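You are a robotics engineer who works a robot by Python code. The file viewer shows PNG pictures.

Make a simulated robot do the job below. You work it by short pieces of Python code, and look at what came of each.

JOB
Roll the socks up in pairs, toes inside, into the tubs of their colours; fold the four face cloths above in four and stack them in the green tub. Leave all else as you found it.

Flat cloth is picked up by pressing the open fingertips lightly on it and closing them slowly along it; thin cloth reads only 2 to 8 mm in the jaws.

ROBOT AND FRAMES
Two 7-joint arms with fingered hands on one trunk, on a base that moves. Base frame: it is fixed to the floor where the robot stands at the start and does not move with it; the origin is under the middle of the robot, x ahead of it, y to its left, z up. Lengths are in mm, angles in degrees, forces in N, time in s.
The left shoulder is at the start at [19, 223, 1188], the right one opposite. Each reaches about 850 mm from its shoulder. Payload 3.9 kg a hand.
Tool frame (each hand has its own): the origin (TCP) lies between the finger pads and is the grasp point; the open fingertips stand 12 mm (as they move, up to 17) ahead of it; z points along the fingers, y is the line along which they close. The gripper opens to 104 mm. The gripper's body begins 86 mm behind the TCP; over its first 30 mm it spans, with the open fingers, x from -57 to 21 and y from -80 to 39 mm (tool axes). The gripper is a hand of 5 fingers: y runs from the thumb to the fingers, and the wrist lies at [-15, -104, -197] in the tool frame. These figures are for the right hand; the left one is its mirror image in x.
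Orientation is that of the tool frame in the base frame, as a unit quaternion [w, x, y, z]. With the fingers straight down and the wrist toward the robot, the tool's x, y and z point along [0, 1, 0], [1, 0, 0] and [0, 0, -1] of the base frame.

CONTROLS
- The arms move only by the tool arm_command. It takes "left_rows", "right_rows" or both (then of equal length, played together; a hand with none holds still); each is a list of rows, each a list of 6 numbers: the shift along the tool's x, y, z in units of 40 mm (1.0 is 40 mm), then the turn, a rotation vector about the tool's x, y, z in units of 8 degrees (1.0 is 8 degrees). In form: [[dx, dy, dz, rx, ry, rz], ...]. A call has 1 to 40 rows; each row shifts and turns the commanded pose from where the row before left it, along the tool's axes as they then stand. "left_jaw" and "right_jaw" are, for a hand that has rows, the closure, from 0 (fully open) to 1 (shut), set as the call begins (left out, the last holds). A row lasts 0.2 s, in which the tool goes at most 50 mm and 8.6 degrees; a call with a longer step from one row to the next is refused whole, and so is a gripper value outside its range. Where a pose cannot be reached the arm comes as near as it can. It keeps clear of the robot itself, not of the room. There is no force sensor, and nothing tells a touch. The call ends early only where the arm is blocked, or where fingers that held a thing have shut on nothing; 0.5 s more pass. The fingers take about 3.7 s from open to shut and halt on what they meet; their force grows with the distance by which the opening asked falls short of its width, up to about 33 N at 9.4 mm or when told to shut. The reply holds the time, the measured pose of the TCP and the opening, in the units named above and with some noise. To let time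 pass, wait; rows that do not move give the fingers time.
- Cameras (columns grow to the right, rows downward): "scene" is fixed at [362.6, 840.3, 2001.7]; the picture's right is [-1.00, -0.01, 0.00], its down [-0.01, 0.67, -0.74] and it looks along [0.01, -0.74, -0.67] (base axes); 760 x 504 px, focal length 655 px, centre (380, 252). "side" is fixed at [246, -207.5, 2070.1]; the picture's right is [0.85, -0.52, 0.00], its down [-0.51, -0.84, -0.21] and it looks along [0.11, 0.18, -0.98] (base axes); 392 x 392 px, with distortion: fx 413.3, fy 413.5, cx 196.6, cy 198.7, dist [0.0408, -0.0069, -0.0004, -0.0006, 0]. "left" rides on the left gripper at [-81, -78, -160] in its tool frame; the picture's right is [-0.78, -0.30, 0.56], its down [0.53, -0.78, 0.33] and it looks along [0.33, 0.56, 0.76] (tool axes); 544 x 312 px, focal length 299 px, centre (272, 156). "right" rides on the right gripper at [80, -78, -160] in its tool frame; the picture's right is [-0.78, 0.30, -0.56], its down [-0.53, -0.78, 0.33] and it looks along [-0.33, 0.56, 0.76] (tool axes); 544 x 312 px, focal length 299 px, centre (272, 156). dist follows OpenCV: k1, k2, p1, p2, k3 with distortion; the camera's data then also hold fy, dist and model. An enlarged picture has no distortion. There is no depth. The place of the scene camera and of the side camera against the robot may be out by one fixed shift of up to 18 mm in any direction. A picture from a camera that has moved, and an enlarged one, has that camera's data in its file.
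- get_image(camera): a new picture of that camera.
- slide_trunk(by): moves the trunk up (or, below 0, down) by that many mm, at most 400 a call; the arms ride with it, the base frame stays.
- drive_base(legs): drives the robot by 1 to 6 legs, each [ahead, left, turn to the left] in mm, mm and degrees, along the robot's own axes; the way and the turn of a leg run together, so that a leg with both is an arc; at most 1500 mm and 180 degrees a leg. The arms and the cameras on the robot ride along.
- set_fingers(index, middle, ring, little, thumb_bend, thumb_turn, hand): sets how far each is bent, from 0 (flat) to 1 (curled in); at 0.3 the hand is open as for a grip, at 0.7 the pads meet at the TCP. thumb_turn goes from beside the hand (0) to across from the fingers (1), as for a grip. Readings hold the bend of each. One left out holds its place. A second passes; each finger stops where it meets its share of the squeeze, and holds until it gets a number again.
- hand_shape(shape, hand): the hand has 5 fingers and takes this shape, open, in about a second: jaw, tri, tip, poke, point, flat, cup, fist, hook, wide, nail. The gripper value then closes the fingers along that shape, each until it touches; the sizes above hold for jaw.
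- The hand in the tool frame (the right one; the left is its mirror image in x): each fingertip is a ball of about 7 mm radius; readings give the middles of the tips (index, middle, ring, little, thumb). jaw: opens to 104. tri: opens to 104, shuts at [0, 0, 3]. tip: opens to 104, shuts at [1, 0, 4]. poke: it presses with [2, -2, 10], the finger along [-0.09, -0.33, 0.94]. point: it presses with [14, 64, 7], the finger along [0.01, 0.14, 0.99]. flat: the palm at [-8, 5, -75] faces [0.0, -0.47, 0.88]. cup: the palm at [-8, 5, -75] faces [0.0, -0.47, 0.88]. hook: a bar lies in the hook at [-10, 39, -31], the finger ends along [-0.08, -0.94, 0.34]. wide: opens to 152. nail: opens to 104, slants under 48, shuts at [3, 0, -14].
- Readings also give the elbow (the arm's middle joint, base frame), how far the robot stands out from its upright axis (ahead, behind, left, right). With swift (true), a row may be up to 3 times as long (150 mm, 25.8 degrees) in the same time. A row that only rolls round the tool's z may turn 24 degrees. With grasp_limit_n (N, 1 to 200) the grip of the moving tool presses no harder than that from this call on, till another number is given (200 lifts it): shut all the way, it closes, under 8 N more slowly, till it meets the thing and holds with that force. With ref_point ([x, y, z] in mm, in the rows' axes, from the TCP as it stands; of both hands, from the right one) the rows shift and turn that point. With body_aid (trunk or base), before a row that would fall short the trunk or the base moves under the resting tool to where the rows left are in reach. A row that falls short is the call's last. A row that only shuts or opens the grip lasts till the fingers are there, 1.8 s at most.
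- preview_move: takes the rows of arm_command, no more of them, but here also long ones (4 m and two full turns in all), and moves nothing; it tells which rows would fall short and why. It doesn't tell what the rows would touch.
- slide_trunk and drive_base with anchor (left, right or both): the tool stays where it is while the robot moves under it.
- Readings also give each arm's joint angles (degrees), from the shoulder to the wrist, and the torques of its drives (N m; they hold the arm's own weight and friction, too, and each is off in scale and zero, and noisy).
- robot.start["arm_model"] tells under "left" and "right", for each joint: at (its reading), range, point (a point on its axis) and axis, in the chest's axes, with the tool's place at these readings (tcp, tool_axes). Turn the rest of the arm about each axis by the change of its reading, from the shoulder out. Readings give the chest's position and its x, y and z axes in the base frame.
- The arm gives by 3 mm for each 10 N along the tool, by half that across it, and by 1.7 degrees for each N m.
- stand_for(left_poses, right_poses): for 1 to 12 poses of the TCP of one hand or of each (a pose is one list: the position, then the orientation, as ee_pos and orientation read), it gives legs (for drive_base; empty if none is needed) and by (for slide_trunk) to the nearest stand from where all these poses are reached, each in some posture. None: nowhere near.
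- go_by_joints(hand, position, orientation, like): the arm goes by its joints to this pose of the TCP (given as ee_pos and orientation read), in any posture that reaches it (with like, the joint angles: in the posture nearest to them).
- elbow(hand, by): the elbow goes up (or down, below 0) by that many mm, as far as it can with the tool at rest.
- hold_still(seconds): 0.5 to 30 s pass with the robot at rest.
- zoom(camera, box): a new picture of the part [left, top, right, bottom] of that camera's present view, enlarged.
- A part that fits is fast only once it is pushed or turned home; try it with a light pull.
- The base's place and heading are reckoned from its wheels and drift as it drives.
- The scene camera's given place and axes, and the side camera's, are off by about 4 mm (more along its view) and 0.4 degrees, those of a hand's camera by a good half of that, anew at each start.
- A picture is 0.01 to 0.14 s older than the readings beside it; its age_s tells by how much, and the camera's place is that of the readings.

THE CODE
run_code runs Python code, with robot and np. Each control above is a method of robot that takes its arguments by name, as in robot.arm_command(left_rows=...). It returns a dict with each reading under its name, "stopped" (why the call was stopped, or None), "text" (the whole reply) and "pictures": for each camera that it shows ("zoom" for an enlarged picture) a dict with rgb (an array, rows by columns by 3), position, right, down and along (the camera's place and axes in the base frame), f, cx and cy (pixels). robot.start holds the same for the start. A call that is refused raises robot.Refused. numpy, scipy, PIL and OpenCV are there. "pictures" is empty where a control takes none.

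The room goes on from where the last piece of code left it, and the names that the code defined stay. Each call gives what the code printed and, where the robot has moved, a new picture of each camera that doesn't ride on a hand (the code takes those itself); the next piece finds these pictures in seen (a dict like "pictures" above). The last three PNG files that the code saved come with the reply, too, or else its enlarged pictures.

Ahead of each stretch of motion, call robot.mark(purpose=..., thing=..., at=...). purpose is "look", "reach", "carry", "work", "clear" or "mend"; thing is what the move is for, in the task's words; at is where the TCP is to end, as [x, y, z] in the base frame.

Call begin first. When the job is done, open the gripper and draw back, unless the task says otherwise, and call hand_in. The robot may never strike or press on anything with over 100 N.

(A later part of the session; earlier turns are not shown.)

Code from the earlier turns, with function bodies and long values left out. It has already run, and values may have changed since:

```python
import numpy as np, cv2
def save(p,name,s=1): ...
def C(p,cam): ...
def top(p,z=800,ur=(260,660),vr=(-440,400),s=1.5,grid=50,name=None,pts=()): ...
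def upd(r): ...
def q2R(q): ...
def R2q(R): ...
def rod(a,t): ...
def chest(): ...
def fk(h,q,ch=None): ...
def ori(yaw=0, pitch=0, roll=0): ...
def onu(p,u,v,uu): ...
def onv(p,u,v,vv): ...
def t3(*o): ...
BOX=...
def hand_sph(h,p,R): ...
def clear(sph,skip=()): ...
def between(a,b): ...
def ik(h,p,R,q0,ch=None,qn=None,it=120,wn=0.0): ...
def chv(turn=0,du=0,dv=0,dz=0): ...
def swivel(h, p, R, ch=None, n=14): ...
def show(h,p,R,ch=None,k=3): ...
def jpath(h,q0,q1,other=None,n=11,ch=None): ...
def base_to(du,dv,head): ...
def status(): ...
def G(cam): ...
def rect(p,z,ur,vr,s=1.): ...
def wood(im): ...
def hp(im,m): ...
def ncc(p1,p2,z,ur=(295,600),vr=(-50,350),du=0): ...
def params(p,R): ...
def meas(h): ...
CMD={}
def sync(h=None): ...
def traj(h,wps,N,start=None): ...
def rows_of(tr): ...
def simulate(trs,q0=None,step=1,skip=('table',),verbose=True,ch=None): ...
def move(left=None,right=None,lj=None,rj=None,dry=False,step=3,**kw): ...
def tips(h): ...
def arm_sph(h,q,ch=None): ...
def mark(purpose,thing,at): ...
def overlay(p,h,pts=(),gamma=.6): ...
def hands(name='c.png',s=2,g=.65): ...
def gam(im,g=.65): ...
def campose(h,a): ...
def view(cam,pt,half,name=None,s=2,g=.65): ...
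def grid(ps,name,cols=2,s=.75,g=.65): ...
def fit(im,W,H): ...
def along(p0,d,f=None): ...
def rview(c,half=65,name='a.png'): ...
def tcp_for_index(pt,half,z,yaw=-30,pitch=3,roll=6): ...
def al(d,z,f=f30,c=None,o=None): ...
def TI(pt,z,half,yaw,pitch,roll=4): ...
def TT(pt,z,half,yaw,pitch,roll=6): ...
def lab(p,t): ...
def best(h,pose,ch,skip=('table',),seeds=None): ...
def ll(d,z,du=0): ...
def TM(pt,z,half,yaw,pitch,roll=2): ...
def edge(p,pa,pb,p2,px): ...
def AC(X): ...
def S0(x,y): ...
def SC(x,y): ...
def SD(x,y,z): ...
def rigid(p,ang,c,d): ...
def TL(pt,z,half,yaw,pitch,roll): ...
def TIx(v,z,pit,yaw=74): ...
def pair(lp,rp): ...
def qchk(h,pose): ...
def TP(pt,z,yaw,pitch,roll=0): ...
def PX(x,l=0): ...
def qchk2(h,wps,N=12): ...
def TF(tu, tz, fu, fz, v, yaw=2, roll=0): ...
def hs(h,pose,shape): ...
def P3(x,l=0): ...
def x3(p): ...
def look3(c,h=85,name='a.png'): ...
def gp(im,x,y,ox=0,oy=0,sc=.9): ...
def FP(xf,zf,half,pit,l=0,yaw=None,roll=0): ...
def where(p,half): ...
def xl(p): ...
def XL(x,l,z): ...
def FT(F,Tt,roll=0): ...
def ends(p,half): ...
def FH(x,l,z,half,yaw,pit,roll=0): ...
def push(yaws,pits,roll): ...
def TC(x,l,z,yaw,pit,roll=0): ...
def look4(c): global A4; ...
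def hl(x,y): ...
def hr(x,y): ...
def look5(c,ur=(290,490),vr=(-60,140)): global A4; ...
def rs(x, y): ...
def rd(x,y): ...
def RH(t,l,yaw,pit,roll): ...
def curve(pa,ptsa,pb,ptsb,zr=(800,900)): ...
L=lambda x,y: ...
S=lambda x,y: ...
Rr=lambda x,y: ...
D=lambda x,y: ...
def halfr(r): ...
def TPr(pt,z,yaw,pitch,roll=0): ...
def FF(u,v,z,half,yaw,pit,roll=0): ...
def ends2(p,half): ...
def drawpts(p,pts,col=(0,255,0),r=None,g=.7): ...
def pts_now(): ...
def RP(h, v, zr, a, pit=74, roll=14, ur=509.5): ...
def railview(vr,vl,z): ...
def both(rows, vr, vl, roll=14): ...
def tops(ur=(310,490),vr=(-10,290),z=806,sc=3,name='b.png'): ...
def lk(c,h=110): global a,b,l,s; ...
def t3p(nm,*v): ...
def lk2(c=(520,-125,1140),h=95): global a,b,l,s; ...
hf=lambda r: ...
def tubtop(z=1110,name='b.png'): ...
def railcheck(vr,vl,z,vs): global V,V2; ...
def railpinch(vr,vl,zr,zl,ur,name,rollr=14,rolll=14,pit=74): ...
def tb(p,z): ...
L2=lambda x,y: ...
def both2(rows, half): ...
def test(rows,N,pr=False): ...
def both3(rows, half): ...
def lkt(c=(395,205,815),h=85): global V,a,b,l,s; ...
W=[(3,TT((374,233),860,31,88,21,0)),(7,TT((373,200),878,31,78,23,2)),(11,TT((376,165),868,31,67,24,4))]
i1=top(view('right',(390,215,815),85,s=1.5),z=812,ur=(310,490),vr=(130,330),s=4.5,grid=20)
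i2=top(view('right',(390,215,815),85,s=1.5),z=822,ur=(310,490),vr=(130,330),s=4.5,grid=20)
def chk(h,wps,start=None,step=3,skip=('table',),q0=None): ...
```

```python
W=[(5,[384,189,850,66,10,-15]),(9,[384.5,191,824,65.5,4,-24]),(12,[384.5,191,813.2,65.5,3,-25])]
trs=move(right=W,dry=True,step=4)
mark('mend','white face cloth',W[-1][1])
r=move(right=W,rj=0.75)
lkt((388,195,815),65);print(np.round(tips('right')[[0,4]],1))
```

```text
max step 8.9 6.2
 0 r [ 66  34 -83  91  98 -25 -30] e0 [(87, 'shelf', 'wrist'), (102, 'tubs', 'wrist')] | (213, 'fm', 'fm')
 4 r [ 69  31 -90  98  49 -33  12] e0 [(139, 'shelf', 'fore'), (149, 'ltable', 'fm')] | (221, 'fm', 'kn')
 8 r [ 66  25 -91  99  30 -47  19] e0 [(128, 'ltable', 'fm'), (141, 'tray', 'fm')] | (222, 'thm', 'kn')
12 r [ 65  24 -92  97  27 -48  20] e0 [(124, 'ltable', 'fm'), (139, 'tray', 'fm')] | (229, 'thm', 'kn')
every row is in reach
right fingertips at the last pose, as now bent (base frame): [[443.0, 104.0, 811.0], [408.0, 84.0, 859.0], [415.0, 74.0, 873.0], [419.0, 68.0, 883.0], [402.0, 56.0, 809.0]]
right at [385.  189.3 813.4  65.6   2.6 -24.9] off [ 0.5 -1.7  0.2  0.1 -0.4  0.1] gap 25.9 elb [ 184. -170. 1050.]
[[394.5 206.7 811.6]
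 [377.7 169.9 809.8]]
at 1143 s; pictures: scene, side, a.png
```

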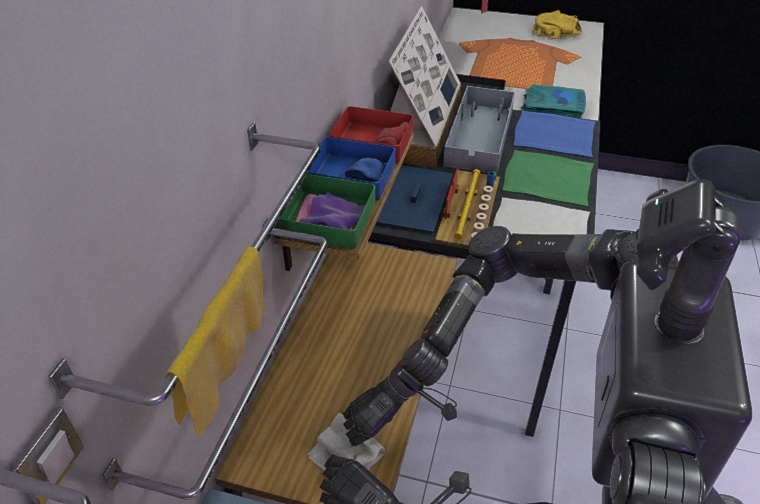

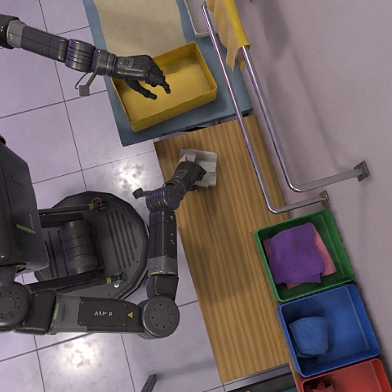

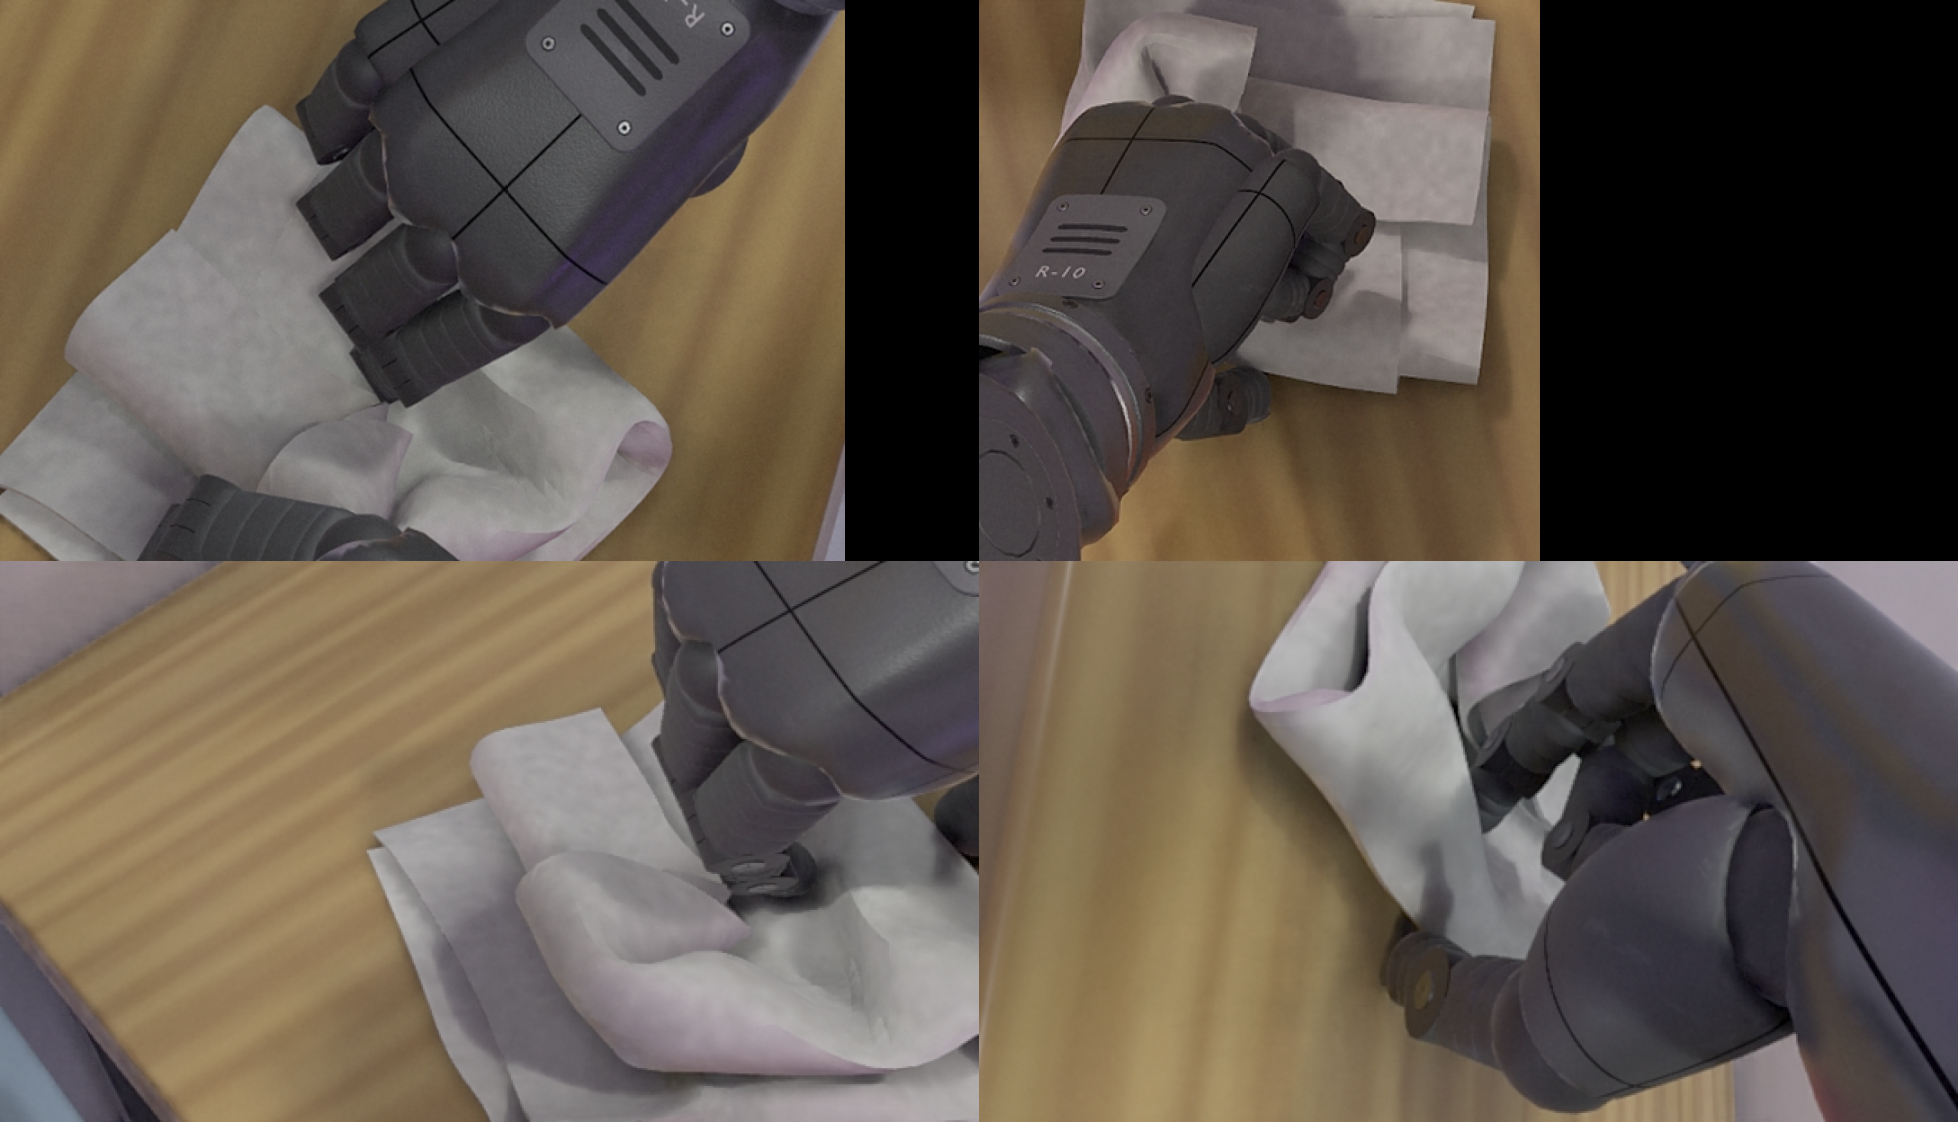

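```python
c=CMD['right'].copy()
r=move(right=[(8,c+[-1.7,-3.6,-0.4,0,0,0]),(11,c+[-2,-4,-0.4,0,0,0])],rj=1,grasp_limit_n=7)
lkt((388,195,815),65);print(np.round(tips('right')[[0,4]],1))
```

```text
right at [383.3 186.5 815.7  65.7   2.9 -24.9] off [ 0.8 -0.5  2.9  0.2 -0.1  0.1] gap 0.0 elb [ 186. -174. 1053.]
[[386.3 192.  811. ]
 [381.5 175.8 811.6]]
at 1147 s; pictures: scene, side, a.png
```

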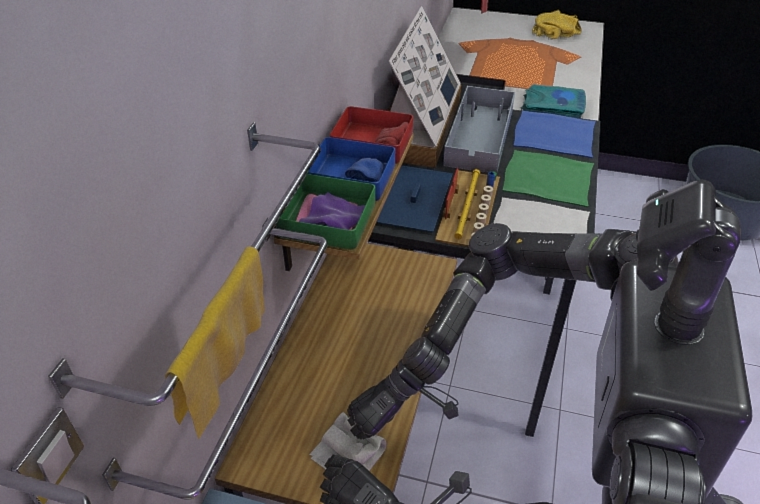

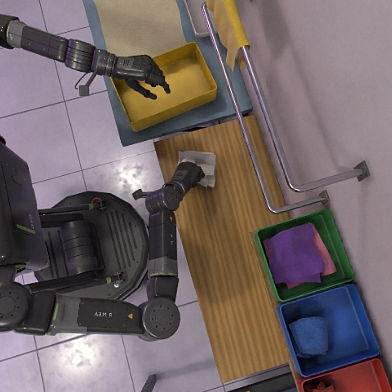

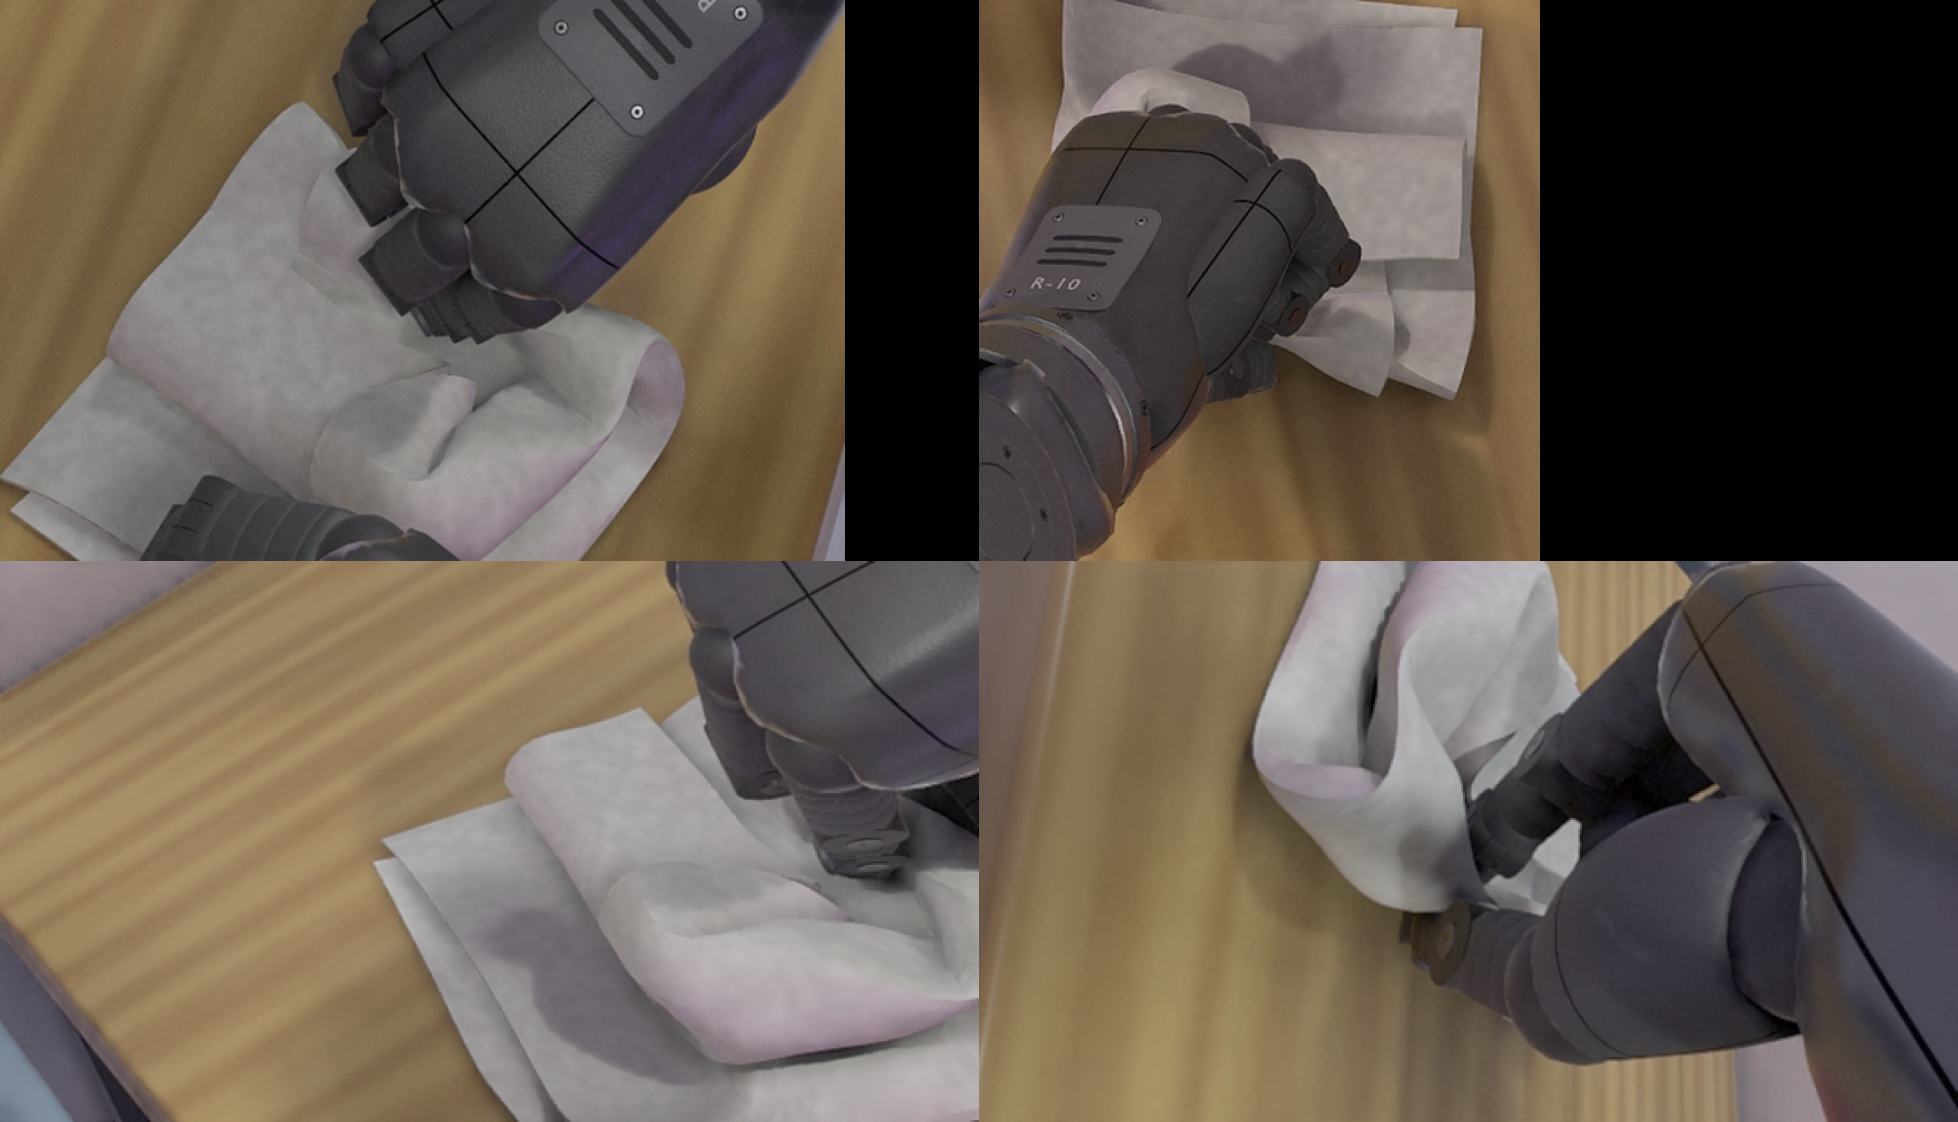

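```python
W=[(3,[383,188,830,65.5,4,-25]),(8,[383,190,895,68,9,-25]),(14,[372,165,985,72,14,-25])]
trs=move(right=W,dry=True,step=7)
mark('carry','white face cloth',W[-1][1])
r=move(right=W)
lkt((372,165,925),100);print(np.round(tips('right')[[0,4]],1))
```

```text
max step 20.8 1.4
 0 r [ 65  24 -92  98  26 -48  20] e0 [(128, 'ltable', 'fm'), (143, 'tray', 'fm')] | (231, 'thm', 'kn')
 7 r [ 70  28 -89 105  31 -48  20] e0 [(144, 'tray', 'fm'), (149, 'ltable', 'fm')] | (202, 'fm', 'kn')
14 r [ 80  38 -85 116  45 -45  14] e0 [(118, 'lrail2', 'lit'), (163, 'shelf', 'flange')] | (179, 'fm', 'fm')
every row is in reach
right fingertips at the last pose, as now bent (base frame): [[408.0, 65.0, 982.0], [380.0, 56.0, 1040.0], [388.0, 45.0, 1052.0], [393.0, 37.0, 1061.0], [400.0, 51.0, 980.0]]
right at [372.9 163.5 985.9  71.7  13.5 -24.8] off [ 0.9 -1.5  0.9 -0.3 -0.5  0.2] gap 0.0 elb [ 174. -244. 1134.]
[[375.6 170.  982.4]
 [372.6 153.5 980. ]]
at 1150 s; pictures: scene, side, a.png
```

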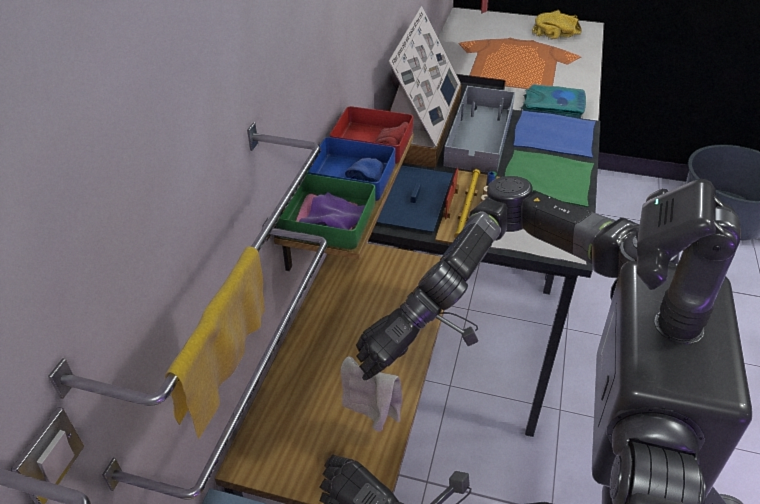

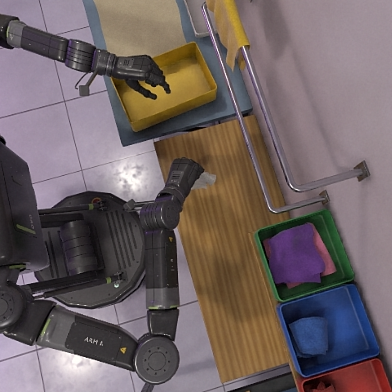

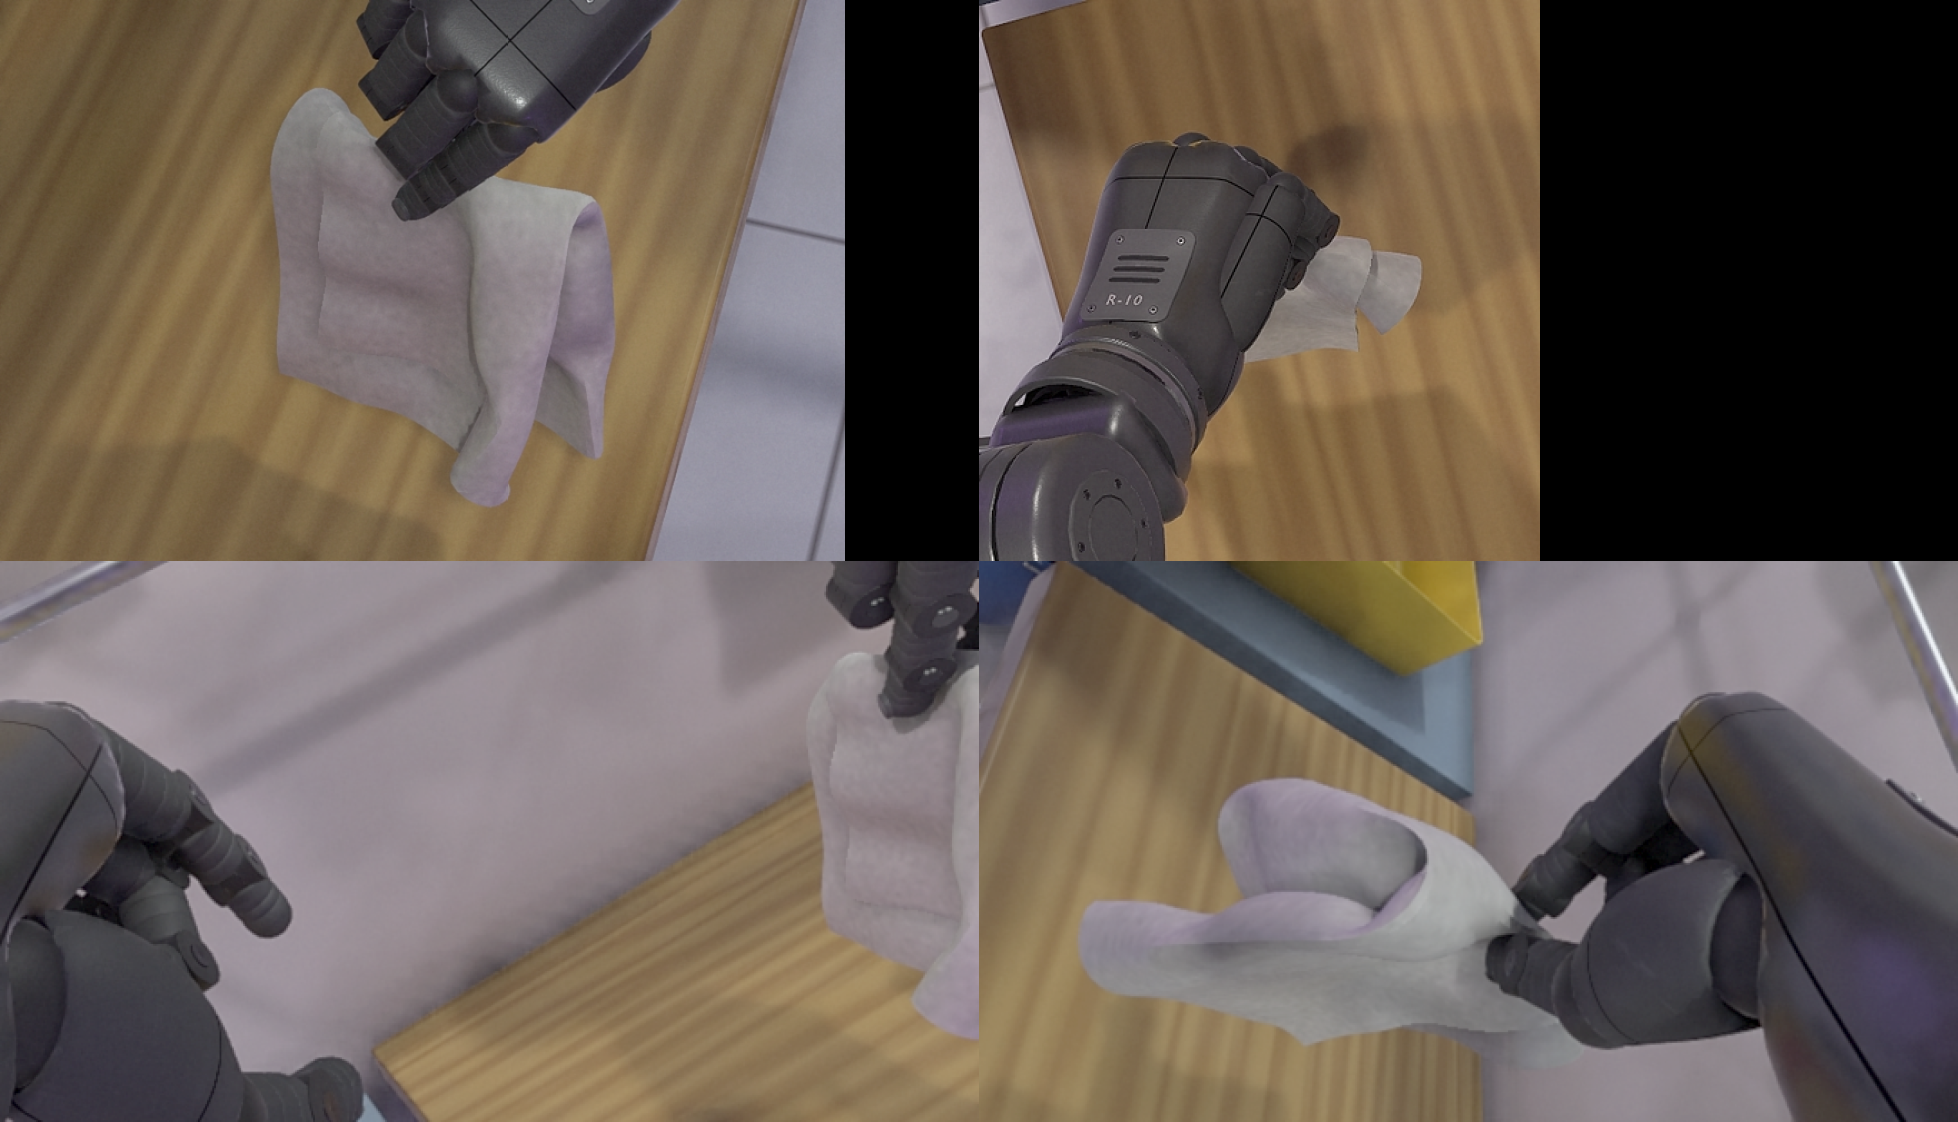

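```python
V=[view('scene',(372,165,925),65,s=1),view('side',(400,150,925),60,s=1),view('left',(372,165,925),70,s=1),view('right',(360,165,935),55,s=1)]
grid(V,'a.png',cols=2,s=.9);a,s,l,b=V
p=G('left');save(cv2.resize(gam(C(p,'left')['rgb'],.65),None,fx=2.5,fy=2.5,interpolation=cv2.INTER_CUBIC),'c.png')
```

```text
at 1151 s; pictures: a.png, c.png
```

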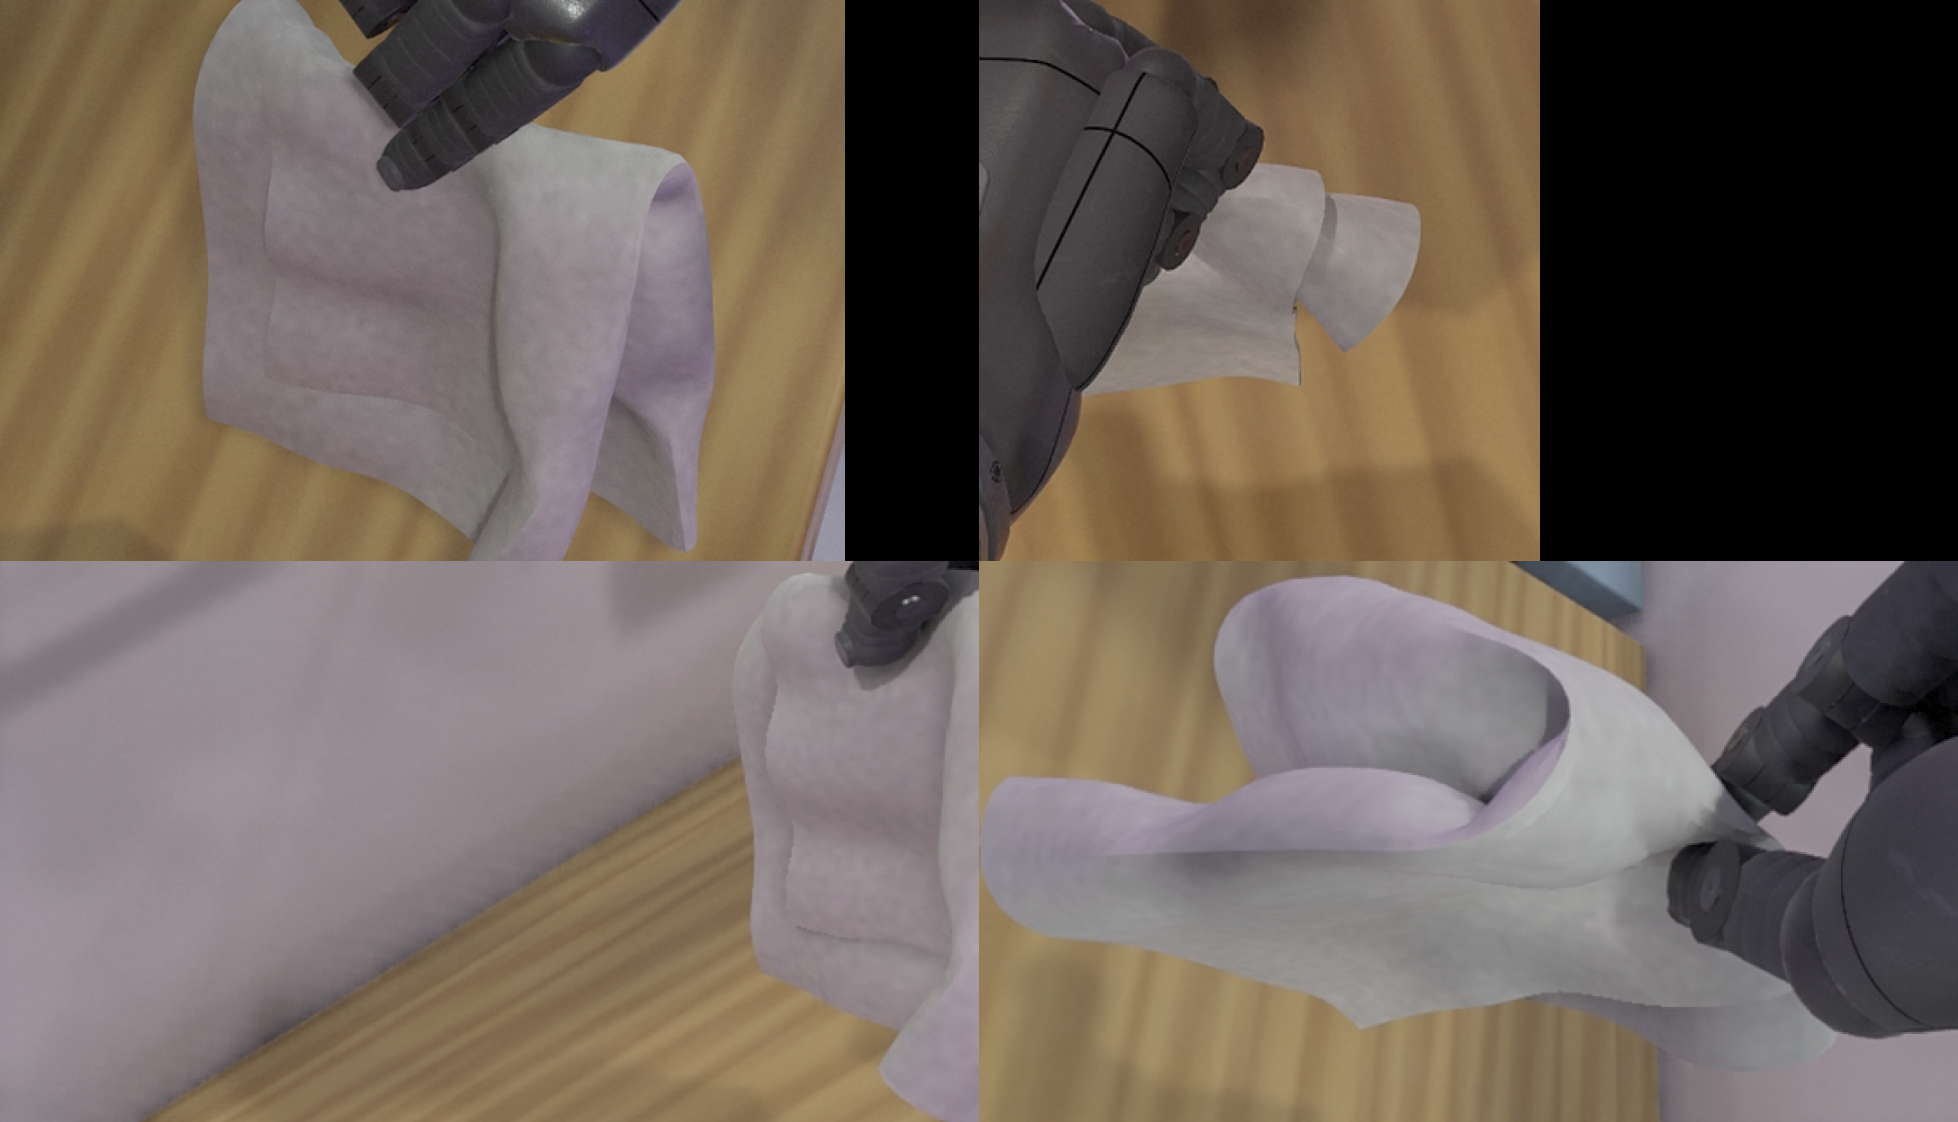

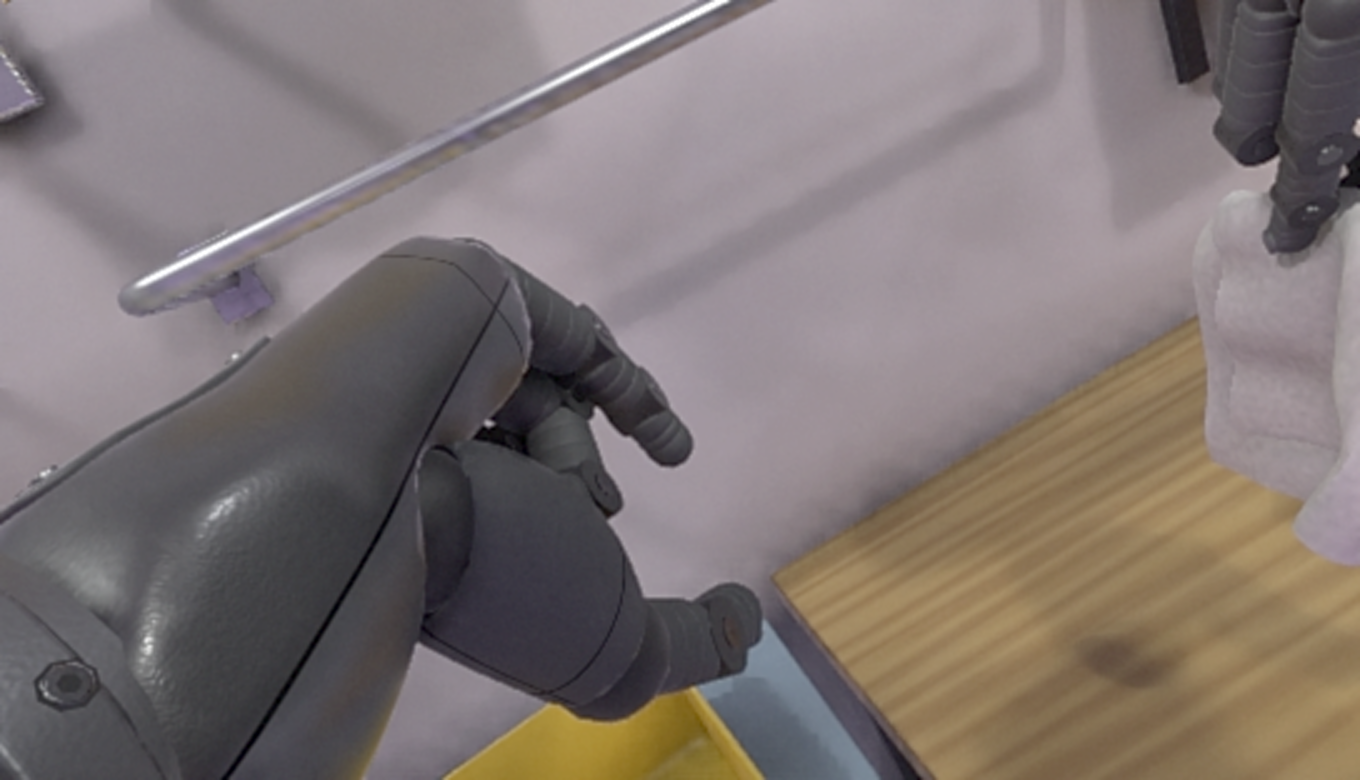

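```python
t3p('idx-half back corner',S(208,418),L(760,968))
t3p('idx-half outer corner',S(268,378),L(795,928))
t3p('thumb-half F1 corner',S(690,548),Rr(985,830))
t3p('thumb-half hem corner',D(1300,385),Rr(1360,1027))
t3p('crest front',S(678,158),Rr(1568,715))
t3p('crest back',S(265,0),D(1418,225))
t3p('idx-half wave',L(885,1075),Rr(1218,660))
tubtop(1125)
```

```text
idx-half back corner [423. 179. 876.] [2.0, 2.0]
idx-half outer corner [407. 178. 896.] [1.4, 1.4]
thumb-half F1 corner [308. 173. 858.] [2.9, 2.9]
thumb-half hem corner [406. 142. 860.] [0.5, 0.5]
crest front [313. 163. 993.] [0.5, 0.5]
crest back [423. 139. 984.] [5.0, 5.0]
idx-half wave [347. 213. 886.] [10.7, 10.7]
at 1151 s; pictures: b.png
```

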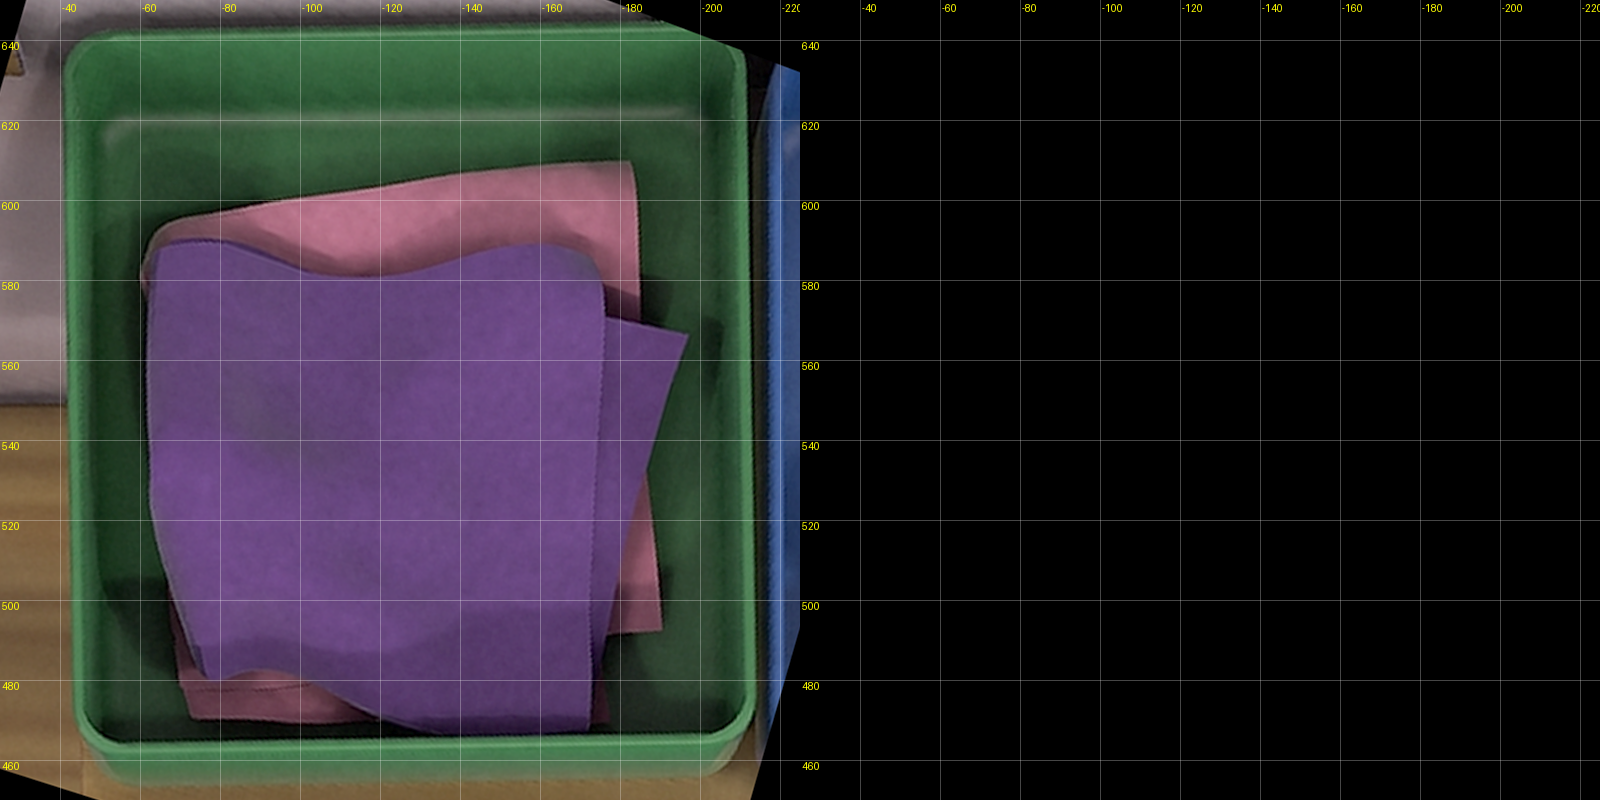

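```python
W=[(7,[350,80,1085,75,24,-25]),(14,[345,-35,1225,80,35,-25]),(19,[395,-84,1290,84,41,-25]),(25,[495,-88,1294,88,42,-25]),(30,[542,-80,1282,90,42,-25])]
trs=move(right=W,dry=True,step=3)
q=simulate({'right':trs['right']},verbose=False)
chk('right',[(3,[542,-88,1262,90,40,-25]),(7,[542,-118,1222,90,33,-25]),(11,[542,-150,1180,90,22,-25]),(16,[542,-172,1143,90,10,-25])],start=W[-1][1],q0=q,step=2,skip=('table','tubs'));
```

```text
max step 28.4 2.0
 0 r [ 79  38 -84 116  45 -45  14] e0 [(118, 'lrail2', 'lit'), (163, 'shelf', 'flange')] | (179, 'fm', 'fm')
 3 r [ 81  44 -83 120  50 -42  12] e0 [(111, 'lrail2', 'lit'), (154, 'shelf', 'palm')] | (199, 'fm', 'fm')
 6 r [ 86  57 -81 124  65 -34   2] e0 [(115, 'lrail2', 'lit'), (131, 'tubs', 'palm')] | (252, 'fm', 'fm')
 9 r [ 91  66 -79 123  91 -30 -19] e0 [(116, 'tubs', 'kn'), (125, 'shelf', 'thm')] | (314, 'fm', 'fm')
12 r [ 92  73 -71 117 120 -36 -43] e0 [(126, 'tubs', 'thm'), (146, 'shelf', 'thm')] | (392, 'fm', 'fm')
15 r [ 92  75 -64 108 135 -45 -54] e0 [(128, 'uprail', 'lit'), (130, 'urail2', 'lit')] | (457, 'fm', 'fm')
18 r [ 93  69 -61  92 142 -55 -61] e0 [(105, 'uprail', 'lit'), (108, 'urail2', 'lit')] | (509, 'fm', 'fm')
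21 r [ 94  61 -61  78 143 -62 -67] e0 [(75, 'uprail', 'fm'), (78, 'urail2', 'fm')] | (522, 'fm', 'fm')
24 r [ 97  50 -61  58 143 -70 -74] e0 [(49, 'uprail', 'fm'), (53, 'urail2', 'fm')] | (517, 'cam', 'up')
27 r [100  39 -62  39 142 -78 -81] e0 [(35, 'uprail', 'fm'), (39, 'urail2', 'fm')] | (497, 'cam', 'up')
30 r [102  31 -62  22 142 -85 -87] e0 [(33, 'uprail', 'fm'), (36, 'urail2', 'fm')] | (480, 'cam', 'up')
every row is in reach
right fingertips at the last pose, as now bent (base frame): [[506.0, -214.0, 1283.0], [476.0, -255.0, 1324.0], [485.0, -268.0, 1332.0], [492.0, -278.0, 1338.0], [504.0, -227.0, 1274.0]]
max step 14.1 3.2
 0 r [102  31 -62  22 142 -85 -87] e0 [(33, 'uprail', 'fm'), (36, 'urail2', 'fm')] | (480, 'cam', 'up')
 2 r [101  31 -63  23 141 -85 -88] e0 [(41, 'uprail', 'fm'), (44, 'urail2', 'fm')] | (481, 'cam', 'up')
 4 r [101  32 -63  23 141 -86 -90] e0 [(58, 'uprail', 'fm'), (59, 'wall', 'lit')] | (483, 'cam', 'up')
 6 r [101  32 -65  19 139 -89 -93] e0 [(59, 'wall', 'lit'), (81, 'uprail', 'fm')] | (481, 'cam', 'up')
 8 r [101  30 -67  14 136 -92 -97] e0 [(59, 'wall', 'lit'), (103, 'uprail', 'lit')] | (479, 'cam', 'up')
10 r [ 103   28  -70    7  133  -95 -103] e0 [(59, 'wall', 'lit'), (88, 'shelf', 'thm')] | (474, 'cam', 'up')
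12 r [ 102   30  -72   11  130  -93 -104] e0 [(59, 'wall', 'lit'), (76, 'shelf', 'thm')] | (477, 'cam', 'up')
14 r [ 101   33  -75   18  127  -91 -104] e0 [(59, 'wall', 'lit'), (63, 'shelf', 'thm')] | (483, 'cam', 'up')
16 r [ 101   34  -76   21  126  -89 -103] e0 [(58, 'shelf', 'thm'), (59, 'wall', 'lit')] | (485, 'cam', 'up')
at 1151 s; pictures: scene, side
```

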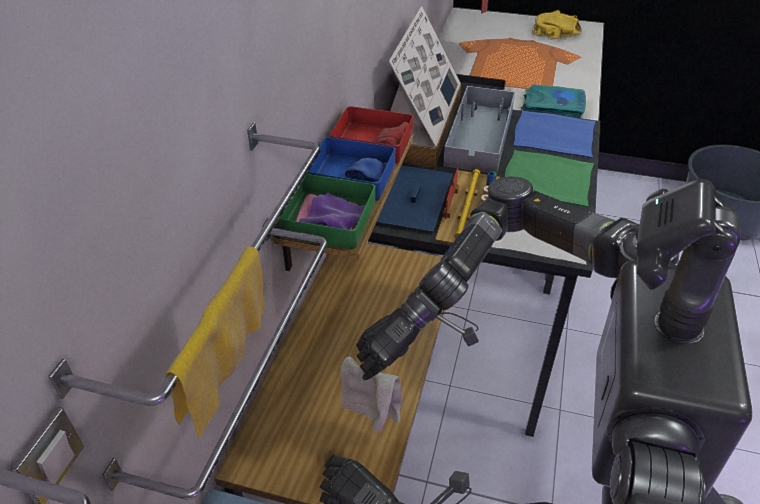

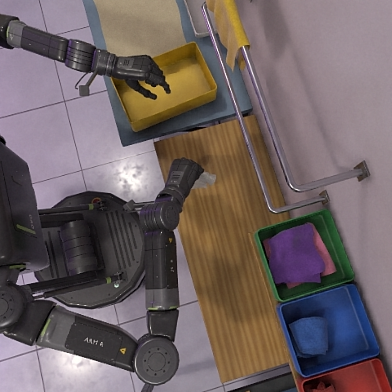

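```python
status();print(CMD['right'])
W=[(7,[350,80,1085,75,24,-25]),(14,[345,-35,1225,79,35,-26]),(19,[395,-84,1290,83,41,-27]),(25,[495,-88,1294,86,42,-27]),(30,[542,-80,1282,87,42,-27])]
trs=move(right=W,dry=True,step=5)
q=simulate({'right':trs['right']},verbose=False)
chk('right',[(3,[542,-88,1262,87,40,-27]),(7,[542,-118,1222,87,33,-27]),(11,[542,-150,1180,87,22,-27]),(16,[542,-172,1143,87,10,-27])],start=W[-1][1],q0=q,step=4,skip=('table','tubs'));
```

```text
left tcp [ 346.4  401.3 1019.8] gap 37.7 q [  2  68  -8 130  39 -25  43] elb [ -71.  692. 1067.] [(99, 'tray', 'thm'), (127, 'lrail2', 'lit'), (167, 'ltable', 'thm')]
right tcp [372.9 163.5 985.9] gap 0.0 q [ 79  38 -85 116  46 -46  13] elb [ 174. -244. 1134.] [(116, 'lrail2', 'lit'), (163, 'shelf', 'flange'), (169, 'tubs', 'flange')]
t 1149.9 base [-112.4  165.8] -15.1 chest z 1190.1 stopped None
[372. 165. 985.  72.  14. -25.]
max step 28.4 2.0
 0 r [ 79  38 -84 116  45 -45  14] e0 [(118, 'lrail2', 'lit'), (163, 'shelf', 'flange')] | (179, 'fm', 'fm')
 5 r [ 84  53 -82 123  58 -37   6] e0 [(111, 'lrail2', 'lit'), (140, 'shelf', 'palm')] | (232, 'fm', 'fm')
10 r [ 92  69 -77 122 101 -31 -27] e0 [(117, 'tubs', 'kn'), (129, 'shelf', 'thm')] | (339, 'fm', 'fm')
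15 r [ 92  76 -65 110 133 -43 -52] e0 [(130, 'uprail', 'lit'), (131, 'urail2', 'lit')] | (456, 'fm', 'fm')
20 r [ 93  66 -61  86 142 -55 -64] e0 [(89, 'uprail', 'lit'), (92, 'urail2', 'fm')] | (518, 'fm', 'fm')
25 r [ 96  49 -61  58 141 -67 -74] e0 [(42, 'uprail', 'fm'), (46, 'urail2', 'fm')] | (516, 'cam', 'up')
30 r [ 99  38 -62  38 141 -74 -82] e0 [(32, 'uprail', 'fm'), (35, 'urail2', 'fm')] | (494, 'cam', 'up')
every row is in reach
right fingertips at the last pose, as now bent (base frame): [[507.0, -215.0, 1283.0], [472.0, -252.0, 1323.0], [481.0, -266.0, 1332.0], [486.0, -276.0, 1338.0], [504.0, -228.0, 1274.0]]
max step 14.1 3.2
 0 r [ 99  38 -62  38 141 -74 -82] e0 [(32, 'uprail', 'fm'), (35, 'urail2', 'fm')] | (494, 'cam', 'up')
 4 r [ 97  39 -63  38 140 -75 -85] e0 [(58, 'uprail', 'fm'), (60, 'urail2', 'fm')] | (496, 'cam', 'up')
 8 r [ 97  40 -66  35 136 -80 -90] e0 [(61, 'wall', 'lit'), (103, 'shelf', 'thm')] | (497, 'cam', 'up')
12 r [ 98  40 -70  33 130 -82 -95] e0 [(60, 'wall', 'lit'), (75, 'shelf', 'thm')] | (497, 'cam', 'up')
16 r [ 98  40 -74  35 124 -81 -97] e0 [(57, 'shelf', 'thm'), (59, 'wall', 'lit')] | (498, 'cam', 'up')
at 1151 s; pictures: scene, side
```

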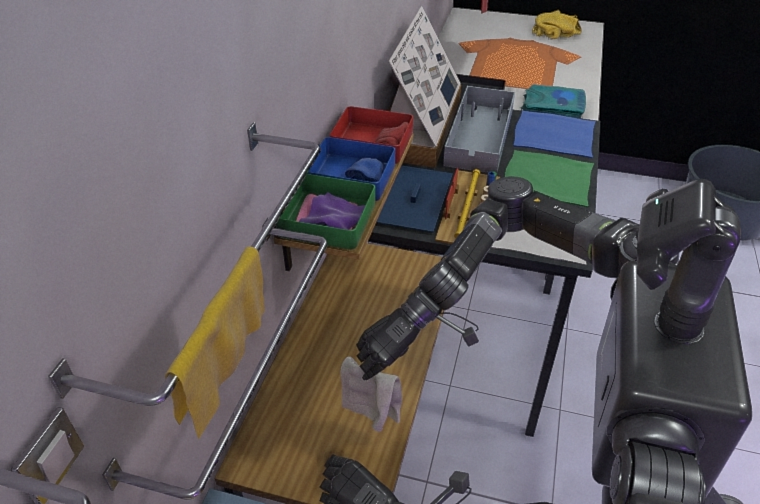

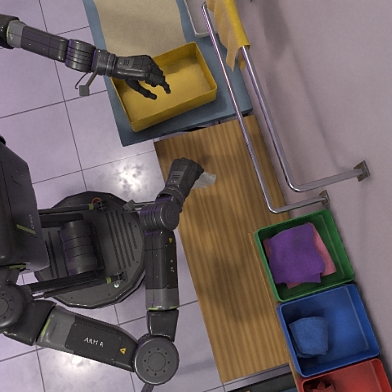

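```python
mark('carry','white face cloth',W[-1][1])
r=move(right=W)
lk2((545,-85,1200),100)
```

```text
right at [ 543.8  -81.5 1282.8   86.9   41.8  -26.8] off [ 1.8 -1.5  0.8 -0.1 -0.2  0.2] gap 0.0 elb [ 181. -240. 1231.]
at 1158 s; pictures: scene, side, a.png
```

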